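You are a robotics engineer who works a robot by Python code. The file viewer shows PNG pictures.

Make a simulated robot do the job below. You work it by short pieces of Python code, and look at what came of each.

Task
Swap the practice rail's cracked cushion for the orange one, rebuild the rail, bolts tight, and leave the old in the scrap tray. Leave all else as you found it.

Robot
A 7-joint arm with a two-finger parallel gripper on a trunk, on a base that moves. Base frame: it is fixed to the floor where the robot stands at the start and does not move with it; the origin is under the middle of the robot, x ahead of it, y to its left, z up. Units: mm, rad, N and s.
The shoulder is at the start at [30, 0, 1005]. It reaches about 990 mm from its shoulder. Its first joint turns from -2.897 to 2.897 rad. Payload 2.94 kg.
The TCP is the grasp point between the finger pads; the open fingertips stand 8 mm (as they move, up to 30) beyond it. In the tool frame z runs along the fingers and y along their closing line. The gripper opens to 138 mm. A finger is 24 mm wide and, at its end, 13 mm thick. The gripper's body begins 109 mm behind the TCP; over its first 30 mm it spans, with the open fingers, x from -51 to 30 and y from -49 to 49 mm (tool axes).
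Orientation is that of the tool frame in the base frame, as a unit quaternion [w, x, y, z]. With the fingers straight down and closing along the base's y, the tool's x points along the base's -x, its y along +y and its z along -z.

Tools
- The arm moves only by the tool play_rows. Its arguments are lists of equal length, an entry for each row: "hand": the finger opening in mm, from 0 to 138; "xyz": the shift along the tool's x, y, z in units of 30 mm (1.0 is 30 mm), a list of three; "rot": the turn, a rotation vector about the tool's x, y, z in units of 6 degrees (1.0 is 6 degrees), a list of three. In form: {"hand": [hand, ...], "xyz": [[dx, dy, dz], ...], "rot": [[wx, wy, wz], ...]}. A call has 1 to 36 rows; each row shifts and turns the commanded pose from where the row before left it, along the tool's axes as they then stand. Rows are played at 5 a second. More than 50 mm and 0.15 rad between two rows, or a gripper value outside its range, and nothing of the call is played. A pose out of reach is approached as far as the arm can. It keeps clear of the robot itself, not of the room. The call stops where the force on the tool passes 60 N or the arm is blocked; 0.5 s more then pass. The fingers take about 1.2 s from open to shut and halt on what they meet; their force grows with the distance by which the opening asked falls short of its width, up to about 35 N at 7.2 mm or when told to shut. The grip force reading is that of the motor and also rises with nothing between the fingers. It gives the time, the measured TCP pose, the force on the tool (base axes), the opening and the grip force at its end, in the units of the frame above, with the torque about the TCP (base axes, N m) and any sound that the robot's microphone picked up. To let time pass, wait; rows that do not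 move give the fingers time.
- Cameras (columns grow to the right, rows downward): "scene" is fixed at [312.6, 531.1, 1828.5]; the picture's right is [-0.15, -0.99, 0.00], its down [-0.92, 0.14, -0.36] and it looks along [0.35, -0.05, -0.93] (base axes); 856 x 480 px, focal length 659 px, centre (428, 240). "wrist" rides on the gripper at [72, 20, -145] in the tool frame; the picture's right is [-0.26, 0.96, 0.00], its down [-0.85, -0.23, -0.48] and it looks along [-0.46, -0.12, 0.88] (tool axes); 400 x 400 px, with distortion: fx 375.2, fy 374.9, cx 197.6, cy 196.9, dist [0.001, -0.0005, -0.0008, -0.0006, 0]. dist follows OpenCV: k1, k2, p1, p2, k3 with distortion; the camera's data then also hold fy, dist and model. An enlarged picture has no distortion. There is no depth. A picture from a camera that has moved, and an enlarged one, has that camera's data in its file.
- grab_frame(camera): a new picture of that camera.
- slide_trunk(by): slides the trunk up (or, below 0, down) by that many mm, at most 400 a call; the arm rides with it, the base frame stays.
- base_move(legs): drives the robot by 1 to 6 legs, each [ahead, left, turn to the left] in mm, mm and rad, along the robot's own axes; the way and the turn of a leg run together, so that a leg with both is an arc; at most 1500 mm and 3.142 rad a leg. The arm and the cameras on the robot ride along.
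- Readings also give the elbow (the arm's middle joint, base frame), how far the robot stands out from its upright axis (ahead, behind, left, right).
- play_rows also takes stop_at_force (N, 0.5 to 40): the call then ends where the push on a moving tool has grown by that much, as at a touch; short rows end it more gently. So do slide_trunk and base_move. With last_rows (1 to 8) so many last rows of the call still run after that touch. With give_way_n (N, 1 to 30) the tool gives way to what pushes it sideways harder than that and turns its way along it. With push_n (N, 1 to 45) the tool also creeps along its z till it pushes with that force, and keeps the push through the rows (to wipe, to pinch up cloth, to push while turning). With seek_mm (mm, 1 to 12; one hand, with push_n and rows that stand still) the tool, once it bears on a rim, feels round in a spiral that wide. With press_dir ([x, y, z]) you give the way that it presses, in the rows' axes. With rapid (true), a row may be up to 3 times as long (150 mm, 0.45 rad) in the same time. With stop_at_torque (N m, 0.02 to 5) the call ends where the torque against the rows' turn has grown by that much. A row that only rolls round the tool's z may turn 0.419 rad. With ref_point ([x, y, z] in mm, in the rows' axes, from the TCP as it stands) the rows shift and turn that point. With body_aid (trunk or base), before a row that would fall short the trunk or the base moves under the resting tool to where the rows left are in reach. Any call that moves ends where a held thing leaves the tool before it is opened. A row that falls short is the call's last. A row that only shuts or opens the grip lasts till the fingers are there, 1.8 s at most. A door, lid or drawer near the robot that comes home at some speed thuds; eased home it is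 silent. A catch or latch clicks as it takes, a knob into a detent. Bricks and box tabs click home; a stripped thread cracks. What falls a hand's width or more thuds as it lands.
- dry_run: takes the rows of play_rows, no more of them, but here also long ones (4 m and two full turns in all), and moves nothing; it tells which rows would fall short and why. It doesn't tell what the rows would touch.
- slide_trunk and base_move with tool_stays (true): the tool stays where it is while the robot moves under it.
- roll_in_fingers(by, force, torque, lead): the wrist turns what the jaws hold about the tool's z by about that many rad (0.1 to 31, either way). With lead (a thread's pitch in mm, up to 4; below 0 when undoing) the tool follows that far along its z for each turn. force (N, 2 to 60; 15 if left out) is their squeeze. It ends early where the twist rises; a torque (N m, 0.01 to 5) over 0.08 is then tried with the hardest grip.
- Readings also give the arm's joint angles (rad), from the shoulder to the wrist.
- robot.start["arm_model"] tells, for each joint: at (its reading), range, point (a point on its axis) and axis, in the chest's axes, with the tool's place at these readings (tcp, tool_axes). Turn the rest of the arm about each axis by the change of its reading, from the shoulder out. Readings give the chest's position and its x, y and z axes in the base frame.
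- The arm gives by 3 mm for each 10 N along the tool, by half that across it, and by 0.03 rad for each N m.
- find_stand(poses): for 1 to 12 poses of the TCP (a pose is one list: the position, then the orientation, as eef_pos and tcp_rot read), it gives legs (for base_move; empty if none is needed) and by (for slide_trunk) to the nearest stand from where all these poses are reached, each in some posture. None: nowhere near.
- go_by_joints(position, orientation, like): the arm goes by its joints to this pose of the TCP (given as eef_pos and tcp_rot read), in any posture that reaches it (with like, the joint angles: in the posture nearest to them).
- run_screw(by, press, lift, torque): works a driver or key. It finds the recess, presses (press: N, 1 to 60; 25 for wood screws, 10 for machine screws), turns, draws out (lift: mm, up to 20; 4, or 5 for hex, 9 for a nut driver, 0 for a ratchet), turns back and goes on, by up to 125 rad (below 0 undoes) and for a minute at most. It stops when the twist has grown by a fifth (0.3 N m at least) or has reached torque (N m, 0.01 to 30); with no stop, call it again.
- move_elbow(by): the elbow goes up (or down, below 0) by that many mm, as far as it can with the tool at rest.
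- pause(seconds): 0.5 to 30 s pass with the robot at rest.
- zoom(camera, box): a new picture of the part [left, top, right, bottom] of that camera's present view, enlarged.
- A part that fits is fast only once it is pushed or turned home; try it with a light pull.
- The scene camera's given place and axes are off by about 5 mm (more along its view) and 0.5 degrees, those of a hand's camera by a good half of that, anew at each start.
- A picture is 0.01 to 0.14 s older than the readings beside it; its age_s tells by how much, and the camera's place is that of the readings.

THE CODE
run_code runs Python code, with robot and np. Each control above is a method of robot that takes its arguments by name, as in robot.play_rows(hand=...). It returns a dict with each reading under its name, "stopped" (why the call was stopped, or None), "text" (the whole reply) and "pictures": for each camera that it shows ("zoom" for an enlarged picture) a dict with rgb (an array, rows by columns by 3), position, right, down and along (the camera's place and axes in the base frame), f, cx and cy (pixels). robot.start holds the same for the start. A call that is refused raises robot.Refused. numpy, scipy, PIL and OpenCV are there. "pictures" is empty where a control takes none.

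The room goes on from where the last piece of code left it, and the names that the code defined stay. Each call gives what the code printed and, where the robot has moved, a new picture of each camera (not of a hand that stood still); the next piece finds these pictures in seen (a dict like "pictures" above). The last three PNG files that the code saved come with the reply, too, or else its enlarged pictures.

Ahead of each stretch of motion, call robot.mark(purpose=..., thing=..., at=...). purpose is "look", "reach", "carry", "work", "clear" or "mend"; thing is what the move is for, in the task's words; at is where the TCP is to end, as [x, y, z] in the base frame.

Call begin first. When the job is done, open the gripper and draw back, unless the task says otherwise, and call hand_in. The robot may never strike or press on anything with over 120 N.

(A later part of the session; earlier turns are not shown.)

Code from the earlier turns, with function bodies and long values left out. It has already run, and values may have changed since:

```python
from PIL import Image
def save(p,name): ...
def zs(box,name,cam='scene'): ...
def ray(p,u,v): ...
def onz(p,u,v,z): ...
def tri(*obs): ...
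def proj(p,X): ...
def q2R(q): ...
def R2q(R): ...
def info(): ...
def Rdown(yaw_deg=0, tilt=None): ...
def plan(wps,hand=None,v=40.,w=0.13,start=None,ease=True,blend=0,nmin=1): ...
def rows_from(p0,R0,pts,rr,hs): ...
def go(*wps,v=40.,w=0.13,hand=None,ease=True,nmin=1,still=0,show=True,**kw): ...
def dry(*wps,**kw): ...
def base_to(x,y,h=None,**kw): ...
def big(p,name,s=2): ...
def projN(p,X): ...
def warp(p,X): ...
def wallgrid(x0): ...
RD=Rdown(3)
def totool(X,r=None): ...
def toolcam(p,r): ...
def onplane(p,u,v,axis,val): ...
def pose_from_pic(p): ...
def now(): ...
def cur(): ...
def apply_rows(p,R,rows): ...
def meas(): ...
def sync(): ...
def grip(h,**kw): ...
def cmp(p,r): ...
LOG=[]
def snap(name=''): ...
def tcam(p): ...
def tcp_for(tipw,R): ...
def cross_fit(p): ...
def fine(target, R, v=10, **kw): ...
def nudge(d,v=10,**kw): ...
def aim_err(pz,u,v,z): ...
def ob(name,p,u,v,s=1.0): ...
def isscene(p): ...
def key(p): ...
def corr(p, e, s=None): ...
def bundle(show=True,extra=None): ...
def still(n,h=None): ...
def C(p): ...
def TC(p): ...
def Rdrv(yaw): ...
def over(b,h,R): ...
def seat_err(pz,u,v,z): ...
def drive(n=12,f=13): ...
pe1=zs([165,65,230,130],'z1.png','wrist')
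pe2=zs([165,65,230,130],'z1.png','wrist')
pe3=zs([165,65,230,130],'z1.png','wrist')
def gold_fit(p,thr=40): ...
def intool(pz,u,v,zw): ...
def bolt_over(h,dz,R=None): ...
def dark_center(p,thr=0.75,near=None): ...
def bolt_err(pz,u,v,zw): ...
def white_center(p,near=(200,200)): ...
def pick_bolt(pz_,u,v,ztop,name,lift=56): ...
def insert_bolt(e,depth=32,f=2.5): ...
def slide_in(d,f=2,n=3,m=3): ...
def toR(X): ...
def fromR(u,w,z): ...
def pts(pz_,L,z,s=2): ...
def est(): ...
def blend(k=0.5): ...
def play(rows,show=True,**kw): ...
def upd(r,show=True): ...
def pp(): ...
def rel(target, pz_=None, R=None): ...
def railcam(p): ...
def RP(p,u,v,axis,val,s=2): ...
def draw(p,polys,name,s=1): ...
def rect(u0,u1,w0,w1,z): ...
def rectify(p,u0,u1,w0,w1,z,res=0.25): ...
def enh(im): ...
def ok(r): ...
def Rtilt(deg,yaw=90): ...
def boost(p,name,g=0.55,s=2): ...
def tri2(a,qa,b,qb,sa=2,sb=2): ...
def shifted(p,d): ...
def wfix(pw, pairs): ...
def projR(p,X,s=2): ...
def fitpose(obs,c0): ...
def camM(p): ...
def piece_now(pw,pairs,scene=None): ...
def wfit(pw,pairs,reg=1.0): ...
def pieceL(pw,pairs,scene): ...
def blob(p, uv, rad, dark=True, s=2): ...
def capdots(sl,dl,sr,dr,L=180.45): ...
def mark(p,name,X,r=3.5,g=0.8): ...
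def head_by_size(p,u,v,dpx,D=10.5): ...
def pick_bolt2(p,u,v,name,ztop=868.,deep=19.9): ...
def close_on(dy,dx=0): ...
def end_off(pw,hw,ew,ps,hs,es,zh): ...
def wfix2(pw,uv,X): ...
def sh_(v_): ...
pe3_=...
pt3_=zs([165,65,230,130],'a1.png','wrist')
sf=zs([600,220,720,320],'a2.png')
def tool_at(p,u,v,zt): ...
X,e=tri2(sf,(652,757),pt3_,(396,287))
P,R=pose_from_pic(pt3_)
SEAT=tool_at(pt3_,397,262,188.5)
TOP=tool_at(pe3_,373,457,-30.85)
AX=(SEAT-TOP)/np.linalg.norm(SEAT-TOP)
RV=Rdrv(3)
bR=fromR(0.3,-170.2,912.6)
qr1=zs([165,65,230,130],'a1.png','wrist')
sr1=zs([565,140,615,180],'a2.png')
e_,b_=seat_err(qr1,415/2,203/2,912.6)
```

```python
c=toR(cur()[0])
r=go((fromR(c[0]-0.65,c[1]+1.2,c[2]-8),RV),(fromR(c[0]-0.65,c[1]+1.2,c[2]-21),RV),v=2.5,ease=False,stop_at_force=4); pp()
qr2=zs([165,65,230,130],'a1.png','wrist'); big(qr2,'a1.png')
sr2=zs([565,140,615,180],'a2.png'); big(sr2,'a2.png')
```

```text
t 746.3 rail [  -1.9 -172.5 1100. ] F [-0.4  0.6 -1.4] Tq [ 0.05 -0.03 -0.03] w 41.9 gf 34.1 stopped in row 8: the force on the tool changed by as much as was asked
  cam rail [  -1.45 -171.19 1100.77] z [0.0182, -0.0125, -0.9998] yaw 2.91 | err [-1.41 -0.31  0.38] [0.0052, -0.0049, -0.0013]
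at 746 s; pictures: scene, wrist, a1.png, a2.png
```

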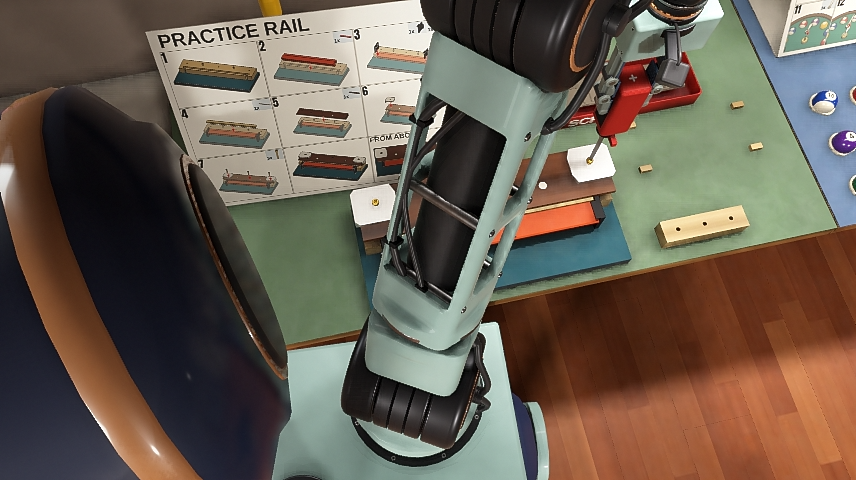

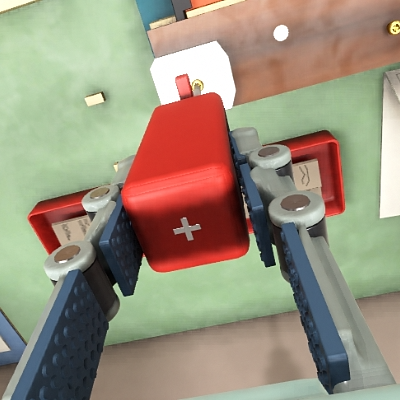

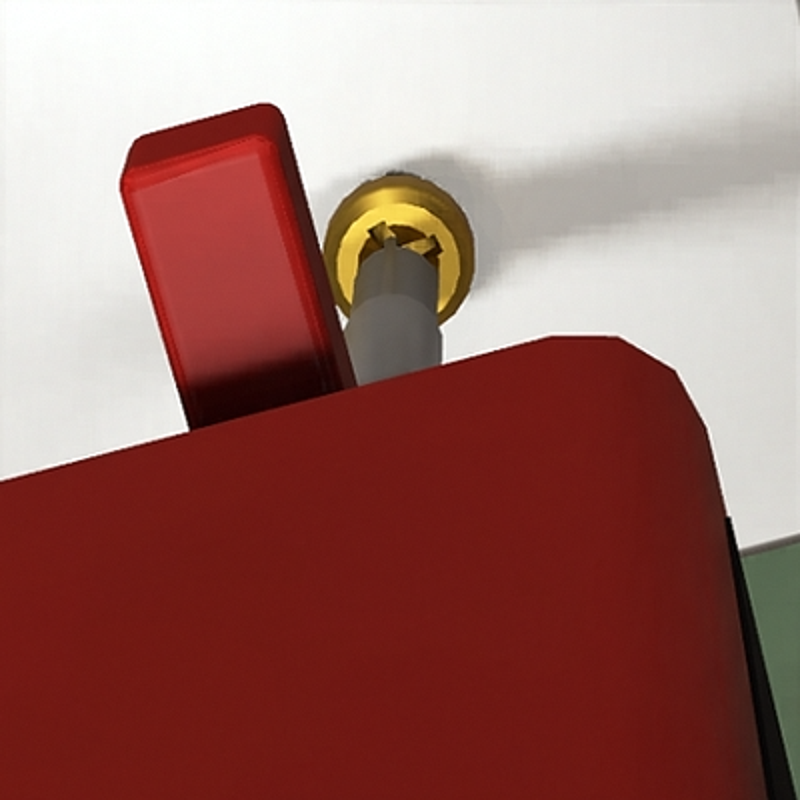

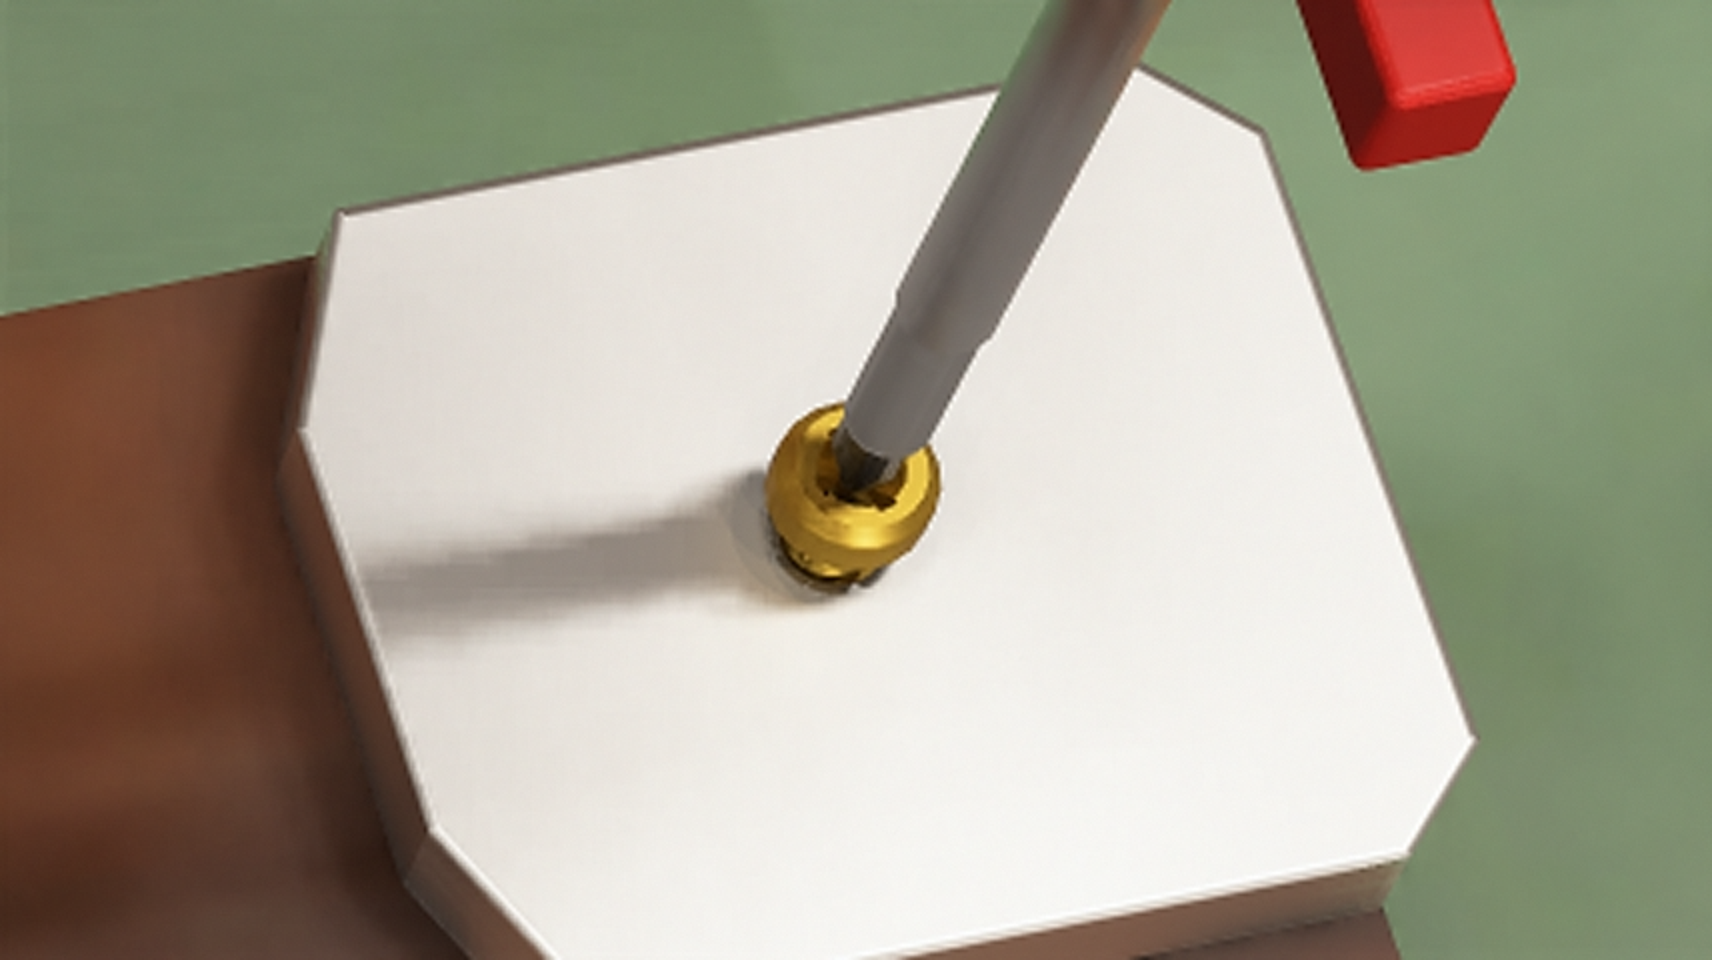

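```python
r=play(still(16),push_n=13); pp()
print(toR(now()[0]+now()[1].apply(SEAT)))
qr3=zs([165,65,230,130],'a1.png','wrist'); big(qr3,'a1.png')
sr3=zs([565,140,615,180],'a2.png'); big(sr3,'a2.png')
```

```text
t 749.7 rail [  -0.5 -171.4 1097.7] F [-0.4  1.8  9.4] Tq [ 0.32 -0.09  0.02] w 41.9 gf 34.4 mean force: [0.28, 1.01, 7.85]
  cam rail [  -1.37 -171.64 1096.28] z [0.0128, -0.0133, -0.9998] yaw 2.90 | err [-1.34 -0.69 -0.8 ] [0.0044, 0.0005, -0.0016]
[  -1.9  -170.    907.49]
at 751 s; pictures: scene, wrist, a1.png, a2.png
```

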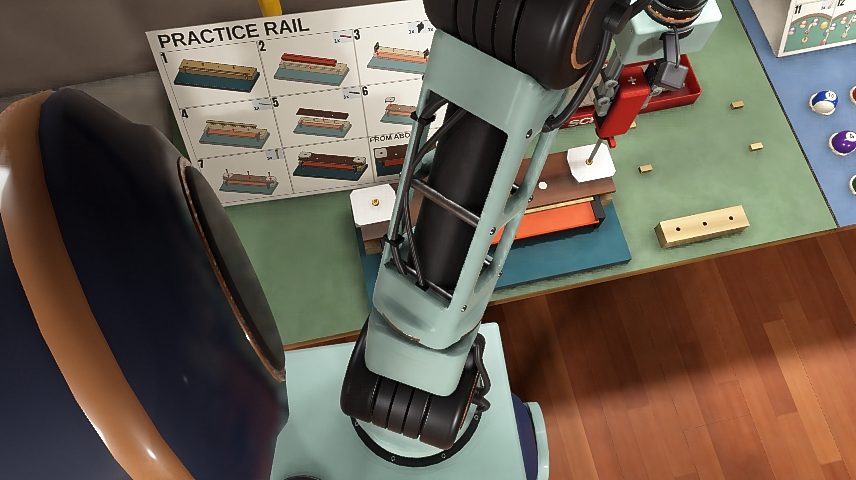

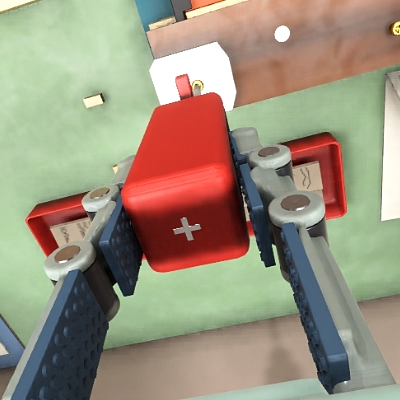

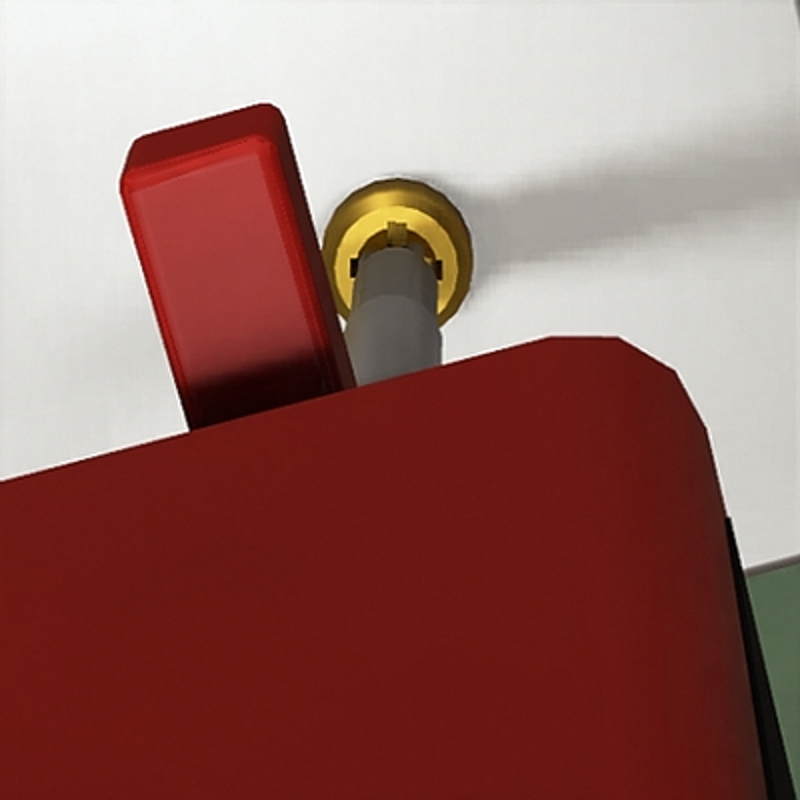

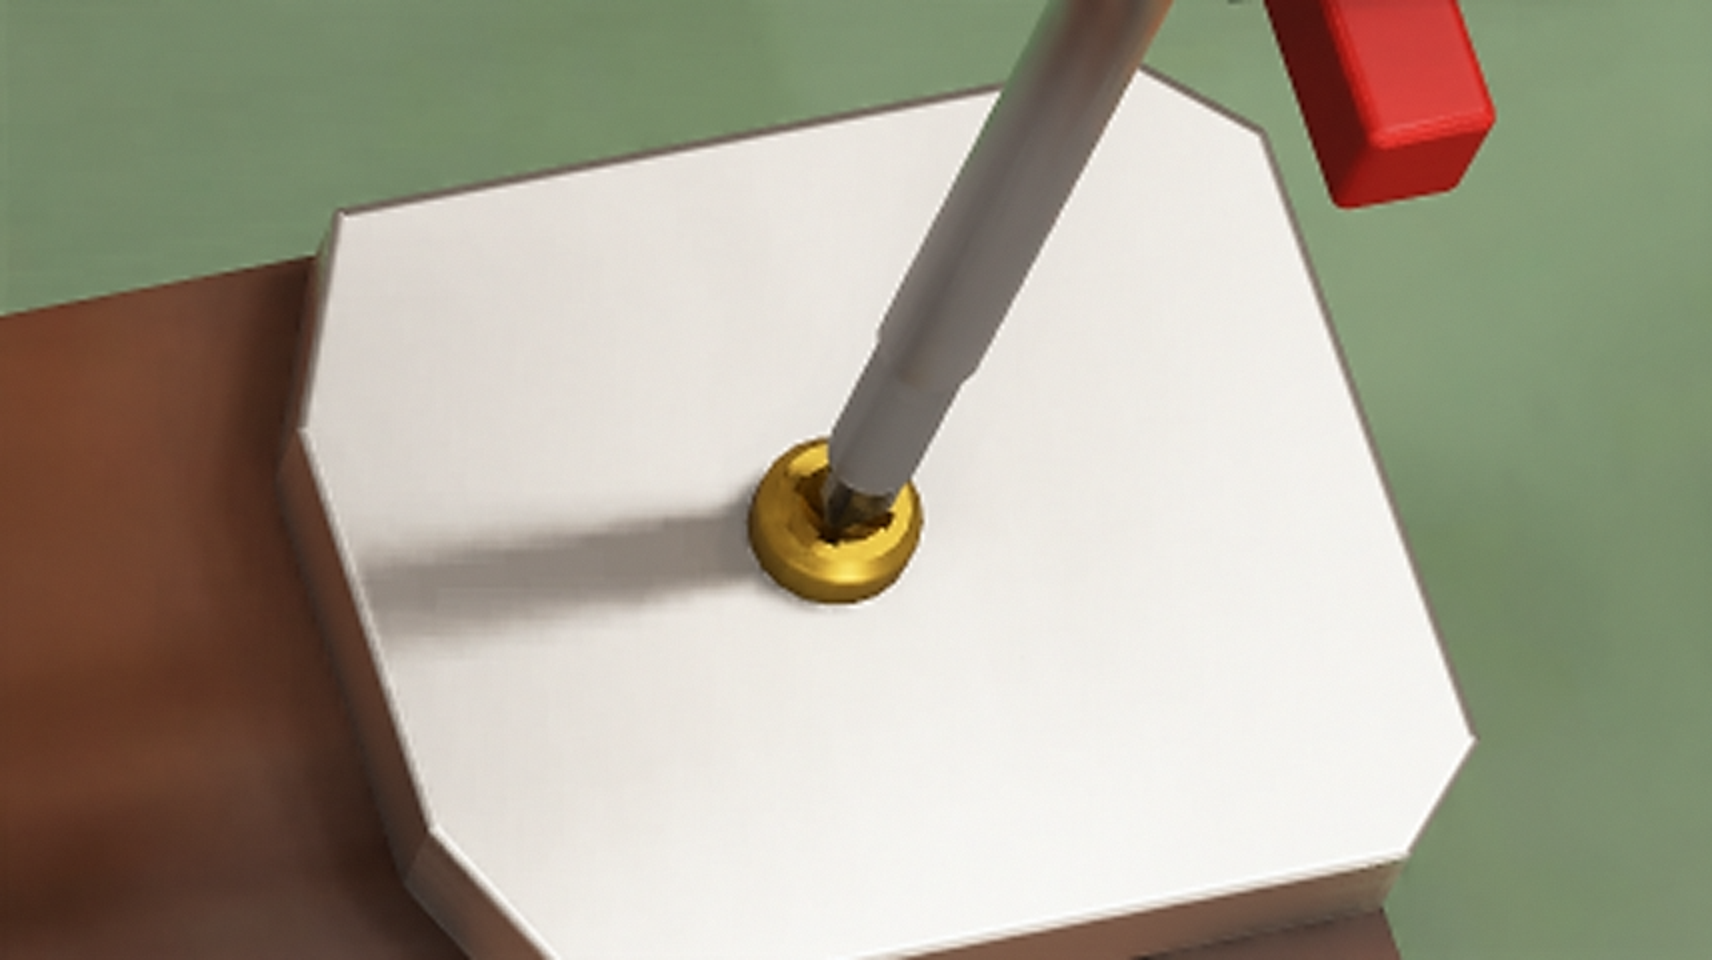

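```python
print(RP(sr3,843,503,'u',0.1),RP(sr3,843,503,'w',-170.06))
r=play(still(8),push_n=14); pp()
print(toR(now()[0]+now()[1].apply(SEAT)))
qr4=zs([165,65,230,130],'a1.png','wrist'); big(qr4,'a1.png')
sr4=zs([565,140,615,180],'a2.png'); big(sr4,'a2.png')
```

```text
[   0.1  -169.97  907.96] [   0.21 -170.06  907.72]
t 754.7 rail [   0.  -172.1 1094.9] F [ 0.9  1.8 11.6] Tq [ 0.38 -0.34  0.  ] w 41.9 gf 34.5 mean force: [0.94, 1.62, 10.55]
  cam rail [  -0.26 -171.05 1094.14] z [0.0186, -0.0099, -0.9998] yaw 3.03 | err [-0.31  0.02 -0.31] [0.0078, -0.0052, 0.0008]
[   0.51 -169.43  906.18]
at 756 s; pictures: scene, wrist, a1.png, a2.png
```

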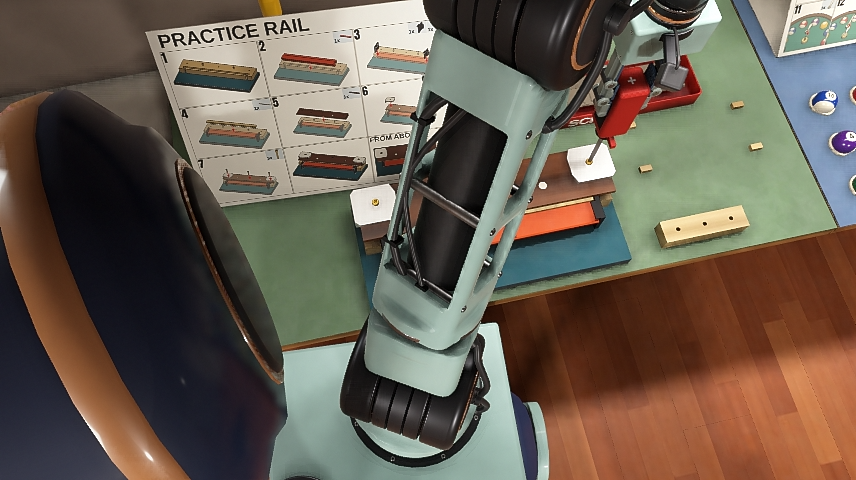

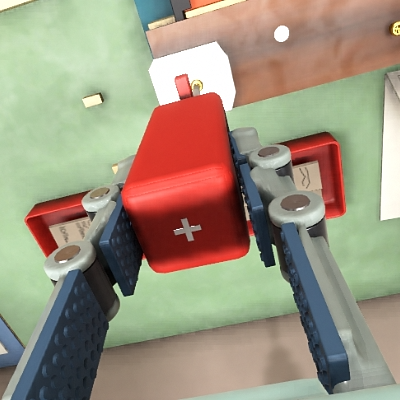

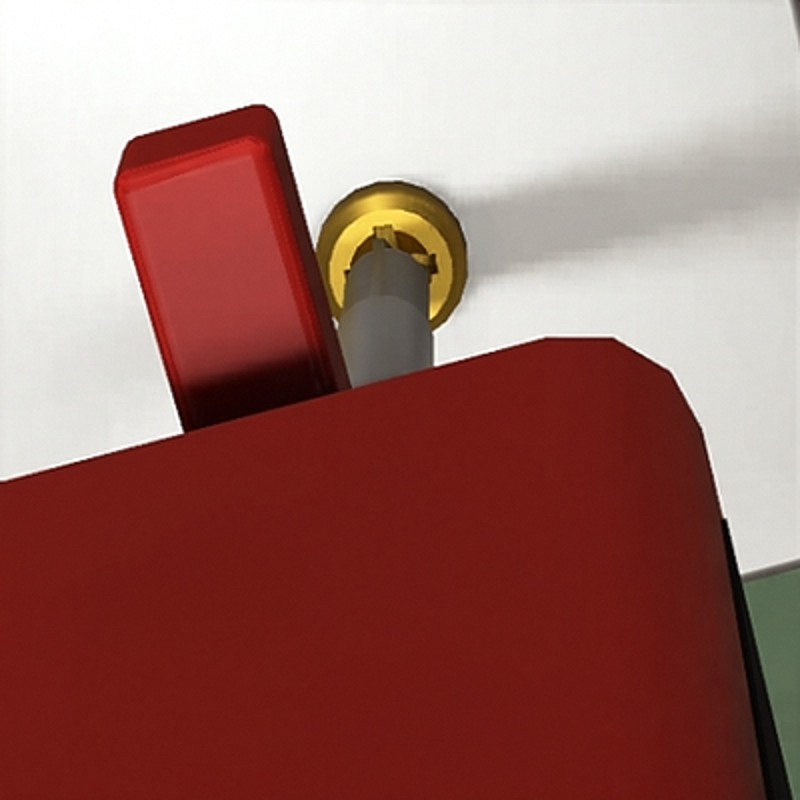

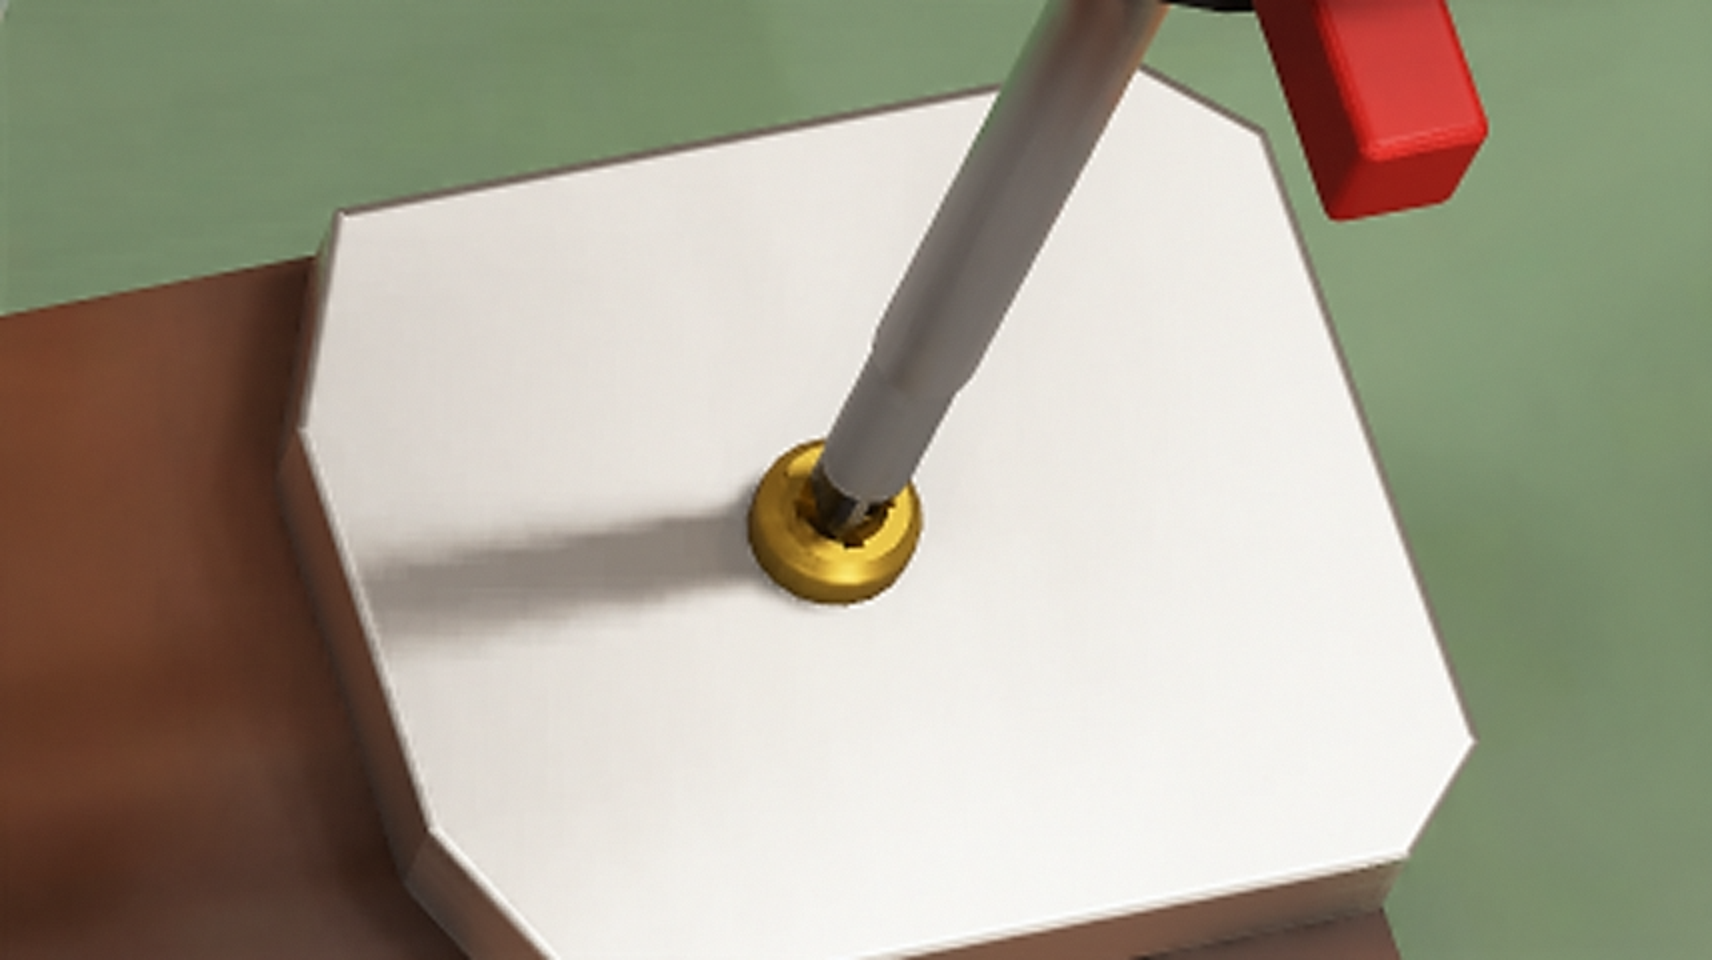

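```python
ims=[]
for i in range(4):
    g=robot.zoom(camera='wrist',box=[186,76,208,98]); ims.append(g['pictures']['zoom']['rgb']); print(g['text'][:200].replace('\n',' | '))
r=upd(robot.pause(seconds=0.5)); print(r['text'])
Image.fromarray(np.vstack([np.hstack(ims[:2]),np.hstack(ims[2:])])).save('a1.png')
```

```text
15.66 times; it has an f, cx and cy of its own
15.66 times; it has an f, cx and cy of its own
15.66 times; it has an f, cx and cy of its own
15.66 times; it has an f, cx and cy of its own
t 759.0 rail [   0.3 -172.1 1094.4] F [ 2.5  0.8 15.8] Tq [1.32 0.82 0.03] w 41.9 gf 34.5 mean force: [1.44, 2.02, 10.35]
time: 759.0
eef_pos: [745.5, 198.3, 1094.4]
tcp_rot: [0.011, -0.027, 1.0, -0.007]
force: [2.5, 0.8, 15.8]
mean force: [1.44, 2.02, 10.35]
wrist_torque: [1.32, 0.82, 0.03]
width: 41.9
gripper_force: 34.5
joint angles: [0.476, 0.391, -0.342, 1.852, 0.171, 0.904, -0.96]
elbow: [550.1, 433.5, 1551.3]
trunk travel left (down, up): [-450.0, 4.0]
robot x, y, heading: [377.5, 521.6, -0.007]
stands out: [420.0, 283.0, 283.0, 369.0]
chest position: [376.6, 523.9, 1230.0]
chest axes: [[1.0, -0.0098, 0.0006], [0.0098, 1.0, -0.0007], [-0.0006, 0.0007, 1.0]]
stops so far: 1
at 759 s; pictures: scene, wrist, a1.png
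```

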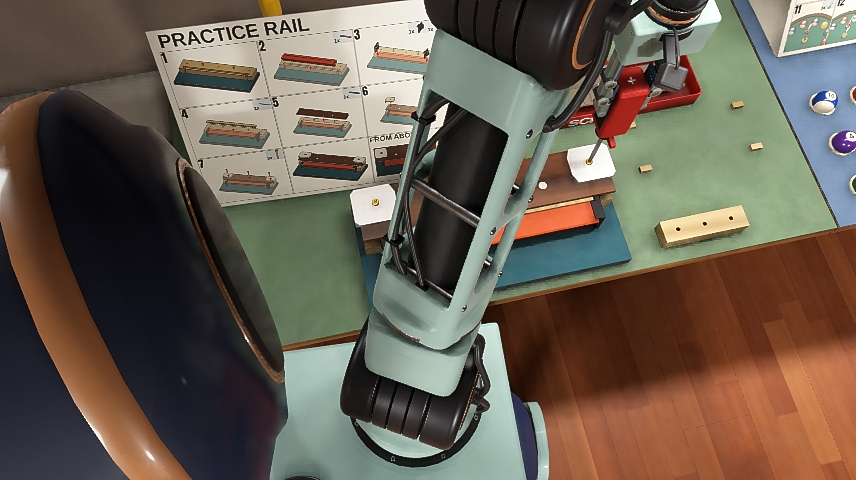

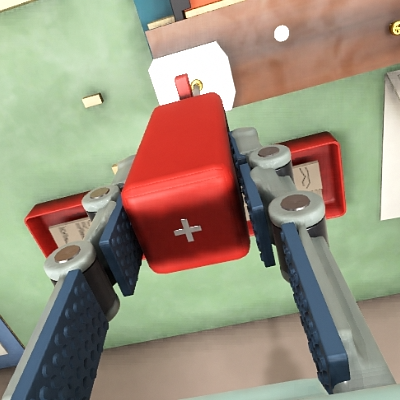

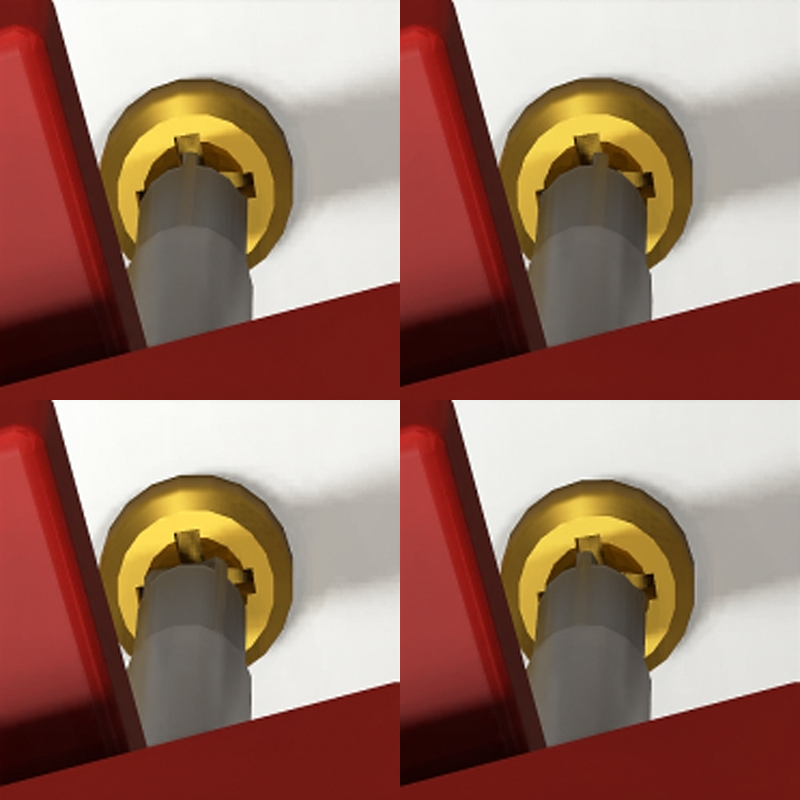

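```python
c,Rc=cur()
r=go((c+[0,0,24],Rc),v=12,ease=False); pp()
qr5=zs([186,70,212,96],'a1.png','wrist'); big(qr5,'a1.png')
sr5=zs([577,150,602,170],'a2.png'); big(sr5,'a2.png')
```

```text
t 761.8 rail [  -4.3 -171.6 1114.1] F [-0.8 -0.4 -3.4] Tq [ 0.   -0.03  0.03] w 41.9 gf 34.3 
  cam rail [  -4.06 -171.75 1112.28] z [0.0074, -0.019, -0.9998] yaw 2.93 | err [-4.05 -0.93 -6.18] [-0.0013, 0.006, -0.0012]
at 762 s; pictures: scene, wrist, a1.png, a2.png
```

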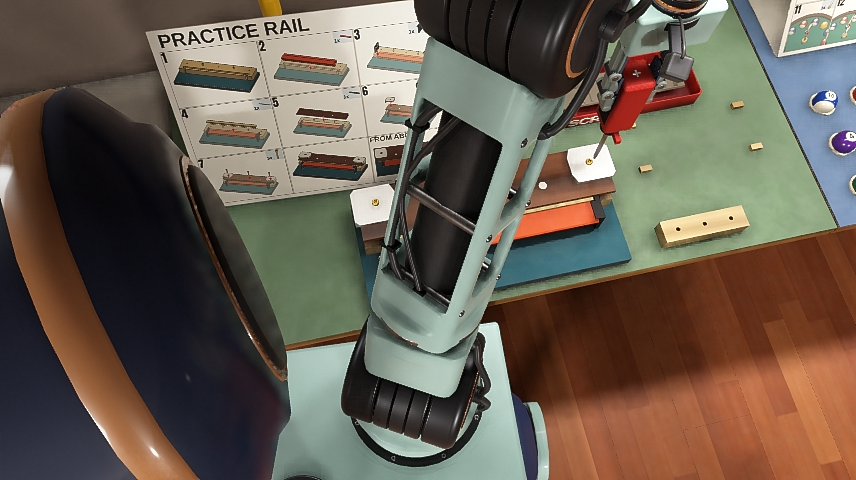

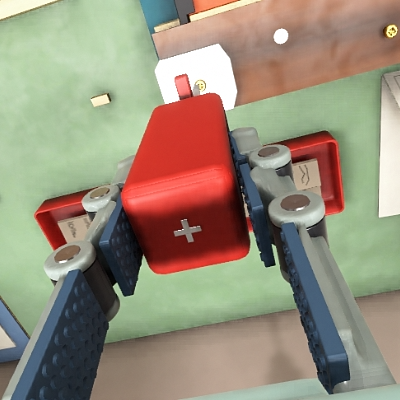

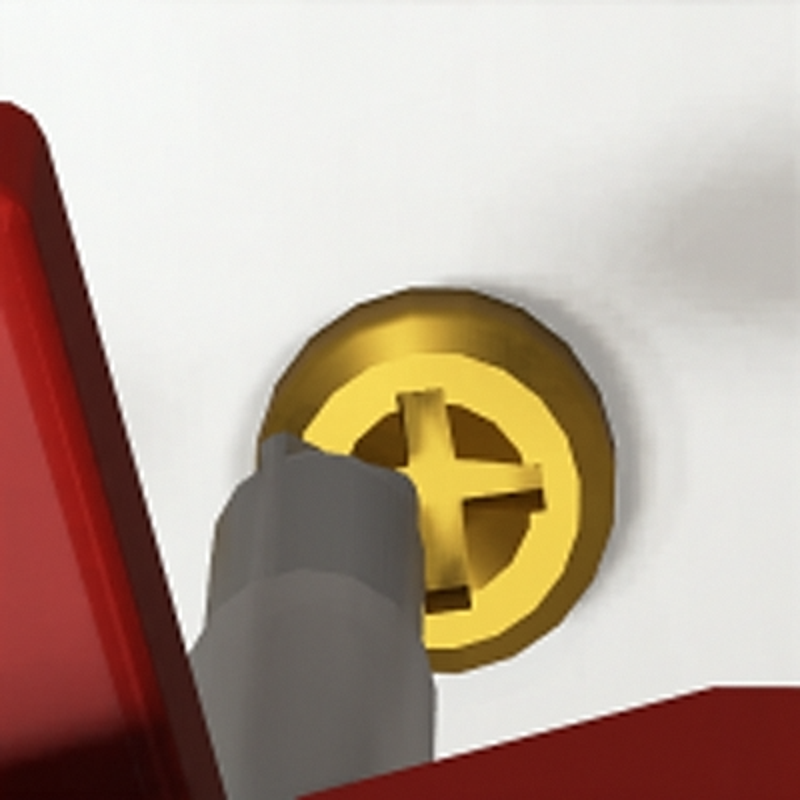

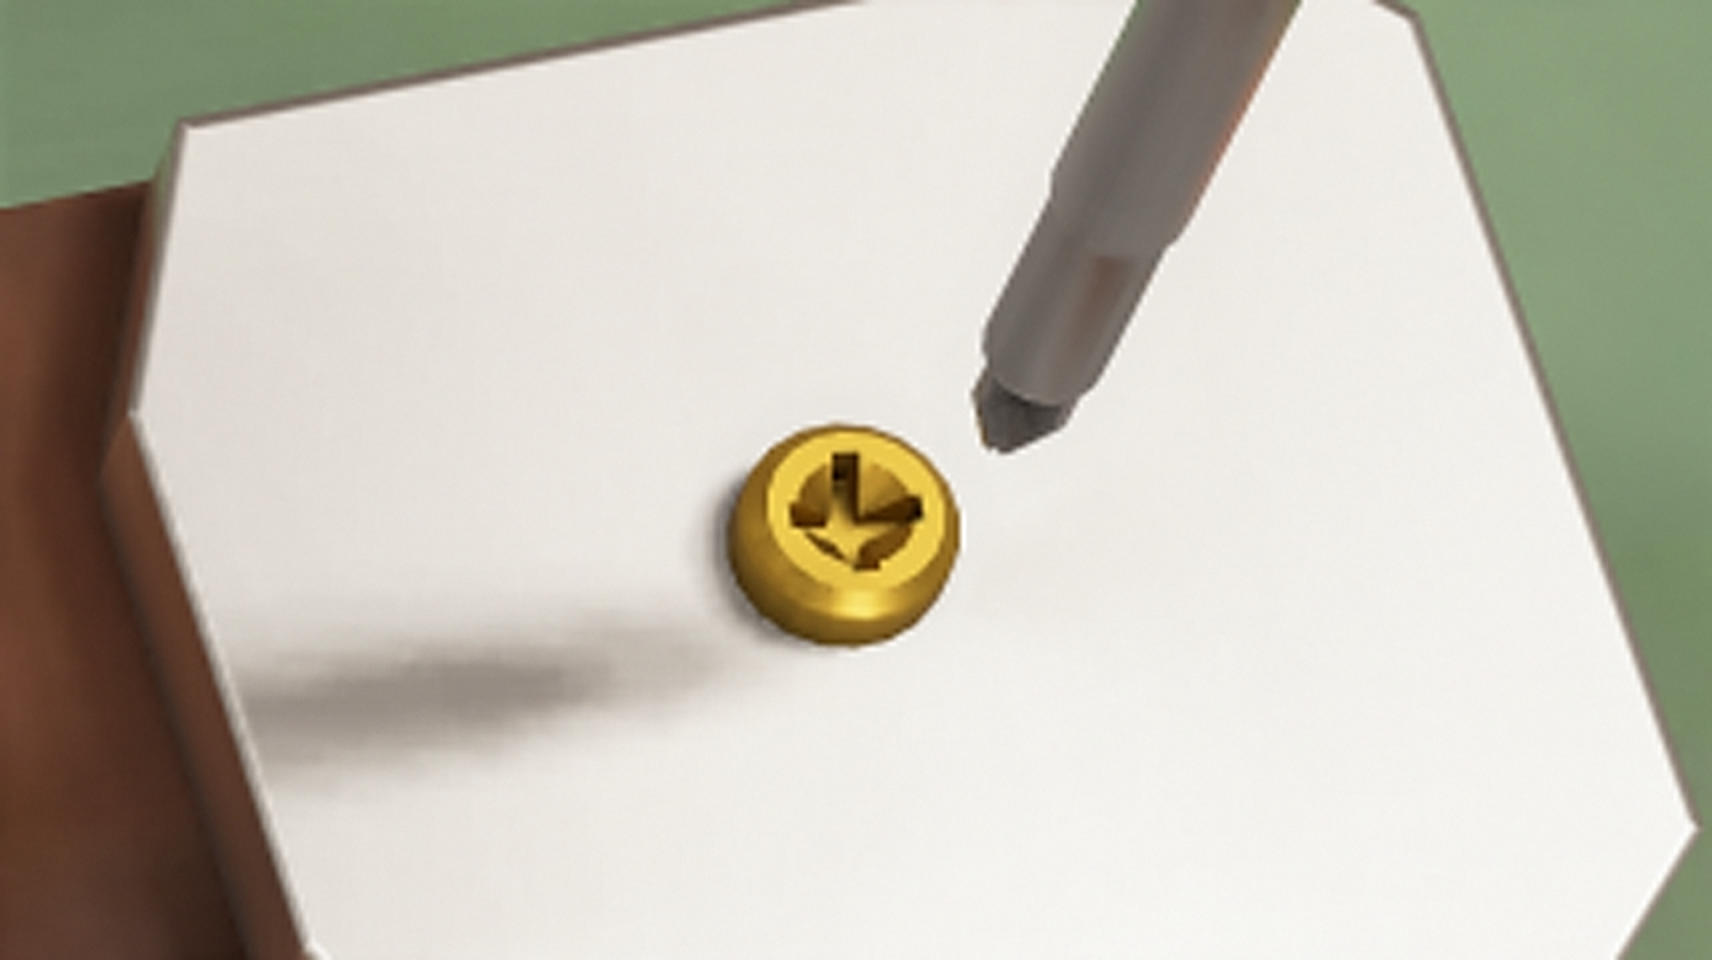

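```python
for e_ in LOG:
    if e_[0] in ('a3','c5','e3','c1') and e_[2]['time']<330:
        print(e_[0]); print(e_[2]['text']); print()
print(RP(sr5,856,510,'u',0.1))
for k in ('pa1','pa2','pa3','pa3b','pa4','pa5','pa6','p8','pc4b','pc5b','pc5c','sd','sh','s1','s2'):
    p_=globals().get(k)
    if isinstance(p_,dict): print(k,p_['f'],p_['rgb'].shape,np.round(p_['position']))
```

```text
a3
time: 79.9
eef_pos: [722.1, 540.2, 1095.5]
tcp_rot: [-0.009, -0.027, 1.0, -0.005]
force: [0.0, 0.6, -3.6]
wrist_torque: [0.0, 0.01, -0.02]
width: 42.1
gripper_force: 34.9
joint angles: [0.218, 0.024, 0.304, 2.327, -0.023, 0.81, 0.031]
elbow: [455.9, 523.2, 1586.5]
trunk travel left (down, up): [-450.0, 3.0]
robot x, y, heading: [380.5, 519.9, -0.014]
stands out: [395.0, 283.0, 283.0, 283.0]
chest position: [381.9, 522.1, 1230.6]
chest axes: [[0.9999, -0.0136, -0.0002], [0.0136, 0.9999, 0.0], [0.0002, 0.0, 1.0]]
stops so far: 1
turned: 0.0
stopped: it comes no further out

c1
time: 95.4
eef_pos: [733.7, 204.9, 1123.9]
tcp_rot: [0.0, -0.026, 1.0, -0.002]
force: [-0.9, -0.5, -2.8]
wrist_torque: [-0.03, -0.01, -0.03]
width: 42.1
gripper_force: 34.8
joint angles: [0.942, 0.316, 0.215, 1.855, -0.082, 0.976, -0.761]
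elbow: [503.0, 407.5, 1561.4]
joints allow a turn about the tool's z of: [4.014, -3.142]
trunk travel left (down, up): [-450.0, 3.0]
robot x, y, heading: [380.5, 519.9, -0.014]
stands out: [409.0, 283.0, 283.0, 363.0]
chest position: [381.9, 522.0, 1230.9]
chest axes: [[0.9999, -0.0136, -0.0002], [0.0136, 0.9999, 0.0001], [0.0002, -0.0001, 1.0]]
stops so far: 1

c5
time: 275.0
eef_pos: [748.5, 202.9, 1100.3]
tcp_rot: [-0.018, -0.566, 0.825, -0.005]
force: [-1.3, 0.3, -3.3]
wrist_torque: [-0.02, -0.05, -0.02]
width: 42.1
gripper_force: 34.3
joint angles: [1.009, 0.387, 0.353, 1.841, -0.209, 0.944, -1.773]
elbow: [508.4, 386.0, 1547.7]
trunk travel left (down, up): [-451.0, 3.0]
robot x, y, heading: [380.5, 519.9, -0.014]
stands out: [430.0, 283.0, 283.0, 394.0]
chest position: [381.9, 521.9, 1230.9]
chest axes: [[0.9999, -0.0136, -0.0002], [0.0136, 0.9999, 0.0002], [0.0002, -0.0002, 1.0]]
stops so far: 1
turned: 0.0
stopped: the bit has found no recess

e3
time: 320.5
eef_pos: [722.9, 539.4, 1109.7]
tcp_rot: [-0.005, -0.024, 1.0, 0.001]
force: [-0.8, 0.7, -3.2]
wrist_torque: [0.02, 0.05, -0.01]
width: 42.1
gripper_force: 34.3
joint angles: [0.518, -0.009, 0.585, 2.314, 0.009, 0.845, -0.002]
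elbow: [444.7, 522.8, 1591.3]
joints allow a turn about the tool's z of: [2.967, -2.967]
trunk travel left (down, up): [-451.0, 3.0]
robot x, y, heading: [380.5, 519.9, -0.014]
stands out: [394.0, 283.0, 283.0, 283.0]
chest position: [381.7, 523.1, 1230.7]
chest axes: [[0.9999, -0.0136, -0.0001], [0.0136, 0.9999, 0.0], [0.0001, 0.0, 1.0]]
stops so far: 1

[   0.1  -170.02  908.  ]
pa1 2501.9 (400, 400, 3) [ 716.  490. 1373.]
pa2 1668.0 (400, 400, 3) [ 650.  550. 1261.]
pa3 2308.5 (400, 400, 3) [ 651.  553. 1239.]
pa3b 2308.5 (400, 400, 3) [ 650.  552. 1236.]
pa4 2308.5 (400, 400, 3) [ 649.  551. 1260.]
pa5 2308.5 (400, 400, 3) [ 645.  556. 1248.]
pa6 2308.5 (400, 400, 3) [ 652.  558. 1243.]
p8 714.0 (400, 400, 3) [ 649.  551. 1260.]
pc4b 1364.4 (400, 400, 3) [ 677.  219. 1260.]
pc5b 1364.4 (400, 400, 3) [ 708.  148. 1248.]
pc5c 2718.5 (400, 400, 3) [ 708.  148. 1248.]
sd 3516.8 (480, 856, 3) [ 313.  531. 1828.]
sh 5275.2 (480, 856, 3) [ 313.  531. 1828.]
s1 3331.7 (480, 856, 3) [ 313.  531. 1828.]
s2 3331.7 (480, 856, 3) [ 313.  531. 1828.]
at 762 s; pictures: none, as the robot has not moved
```

```python
ims=[globals()[k]['rgb'] for k in ('pa2','pa3','pa4','pa5','pa6','pc4b')]
Image.fromarray(np.vstack([np.hstack(ims[:3]),np.hstack(ims[3:])])).resize((1680,1120),Image.BICUBIC).save('a1.png')
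for k in ('pa2','pa3','pa4','pa5','pa6','pc4b'): print(k,sh_(pose_from_pic(globals()[k])))
# all stored scene pictures
L_=[(k,v_['f'],v_['cx'],v_['cy']) for k,v_ in list(globals().items()) if isinstance(v_,dict) and 'rgb' in v_ and v_['rgb'].shape[1]==856]
print(L_[:25])
```

```text
pa2 [[722.72, 533.78, 1115.5], [-0.24, 0.22, 3.34]]
pa3 [[723.87, 534.21, 1094.65], [-0.98, -0.25, 2.75]]
pa4 [[721.41, 535.18, 1114.76], [0.3, 0.04, 2.87]]
pa5 [[717.86, 538.79, 1103.52], [-0.29, -0.02, 2.8]]
pa6 [[722.48, 540.49, 1097.06], [-0.53, 0.9, 3.18]]
pc4b [[745.7, 200.74, 1113.76], [-0.5, 1.39, 2.79]]
[('S0', 659.4, 428.0, 240.0), ('ps', 2565.6, -513.6, 259.5), ('pz', 1623.1, 263.1, 270.8), ('pb', 1660.1, 271.9, -124.2), ('sd', 3516.8, -1102.7, 133.3), ('sd2', 7912.7, 1040.0, 744.0), ('sh', 5275.2, -868.0, 800.0), ('tc', 3516.8, -1102.7, 133.3), ('sd3', 7912.7, 1040.0, 744.0), ('s1', 3331.7, -213.7, 505.3), ('s2', 3331.7, -213.7, 505.3), ('sc', 659.4, 428.0, 240.0), ('S', 659.4, 428.0, 240.0), ('sR', 7912.7, -1516.0, 1200.0), ('sq0', 1861.8, 252.9, 310.6), ('sq', 1861.8, 252.9, 310.6), ('sfall', 2257.8, 1054.6, 85.9), ('sstrip', 4164.6, 1252.2, 0.0), ('se', 3956.4, 626.0, 270.0), ('so', 3956.4, -664.0, 540.0), ('sy', 2170.9, -105.4, 717.4), ('s', 1217.3, 165.8, 443.1), ('so1', 5275.2, -1188.0, 704.0), ('so2', 5275.2, -228.0, 1320.0), ('so3', 5652.0, 710.9, 240.0)]
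at 762 s; pictures: a1.png
```

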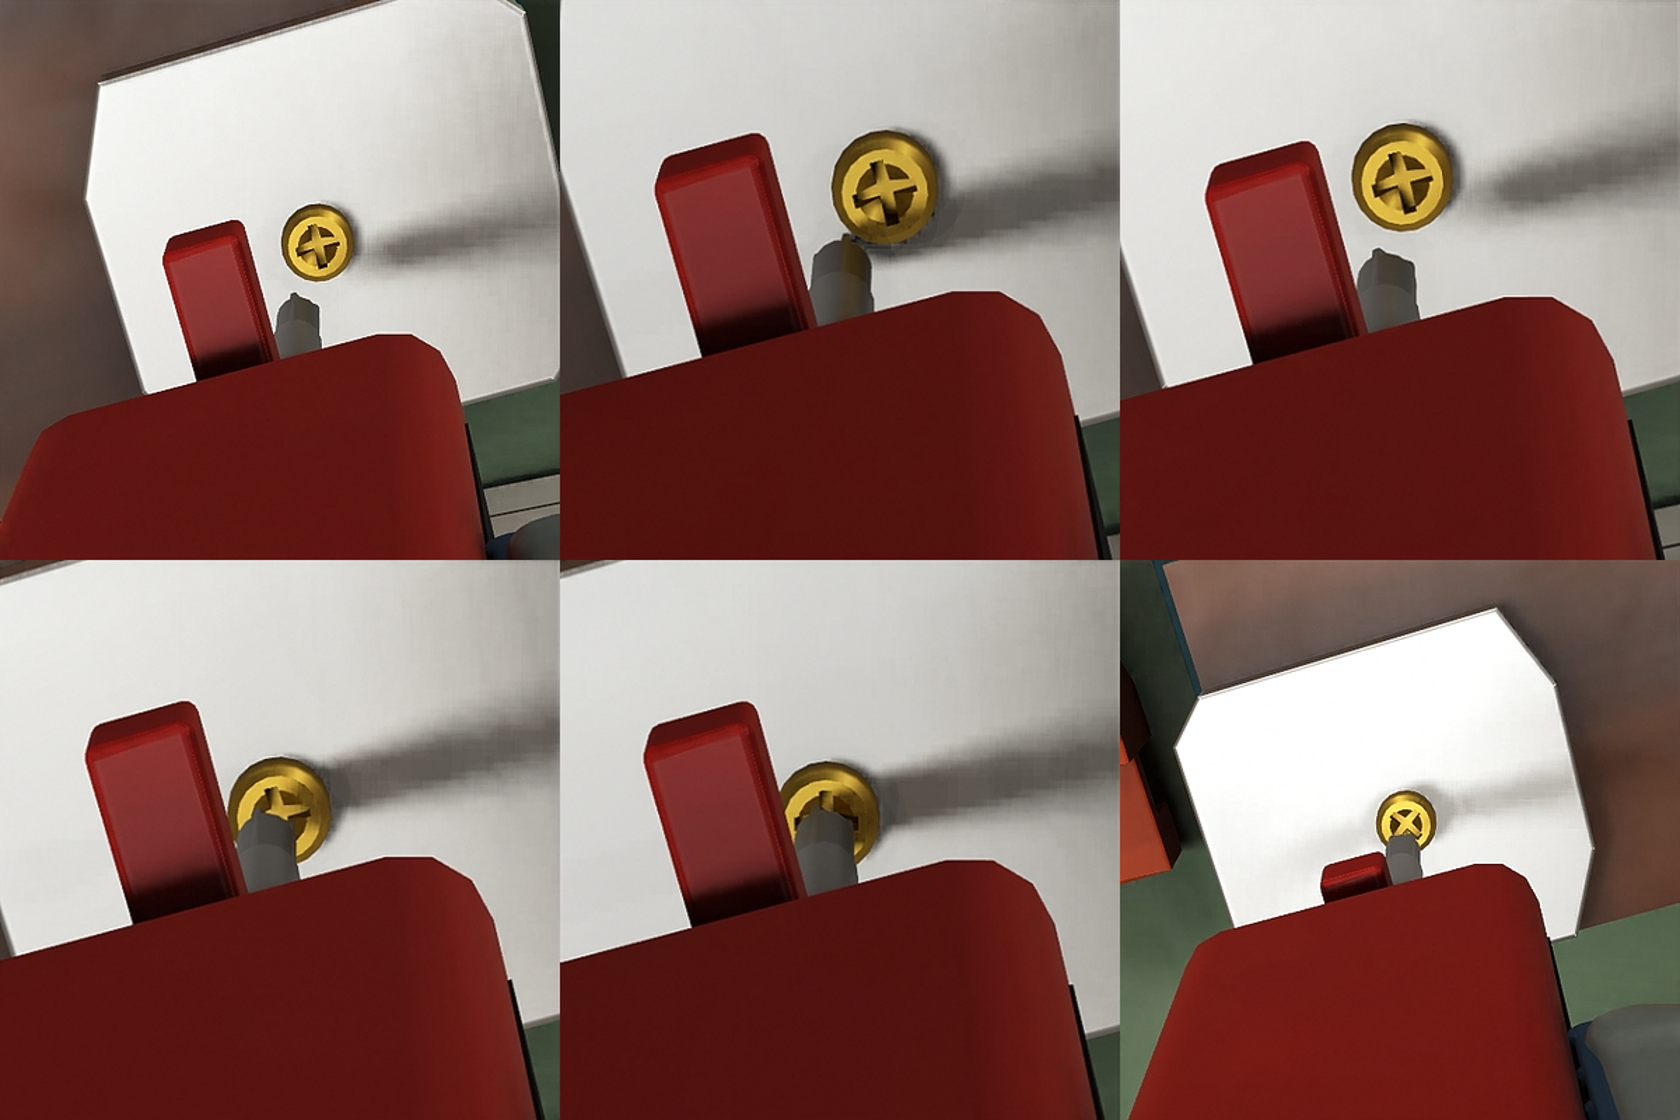

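```python
nd=end_off(qr5,(437,497),(315,555),sr5,(856,510),(1043,357),907.5)
c=toR(cur()[0])
r=go((fromR(c[0]+nd[0]*0.9,c[1]+nd[1]*0.9,c[2]+nd[2]+12.5),RV),v=4,still=1); pp()
qr6=zs([186,70,212,96],'a1.png','wrist'); big(qr6,'a1.png')
sr6=zs([577,150,602,170],'a2.png'); big(sr6,'a2.png')
```

```text
hole [   0.33 -170.22  907.5 ] end [  -4.13 -172.28  930.97] miss 0.24 need [  4.46   2.06 -23.47]
t 763.0 rail [   3.2 -169.6 1102.7] F [ 0.8 -1.1 -2.9] Tq [0.04 0.03 0.  ] w 41.9 gf 34.0 
  cam rail [   3.65 -171.29 1103.19] z [0.0116, -0.0192, -0.9997] yaw 3.08 | err [-0.28 -2.08 -4.29] [-0.0015, 0.0018, 0.0014]
at 763 s; pictures: scene, wrist, a1.png, a2.png
```

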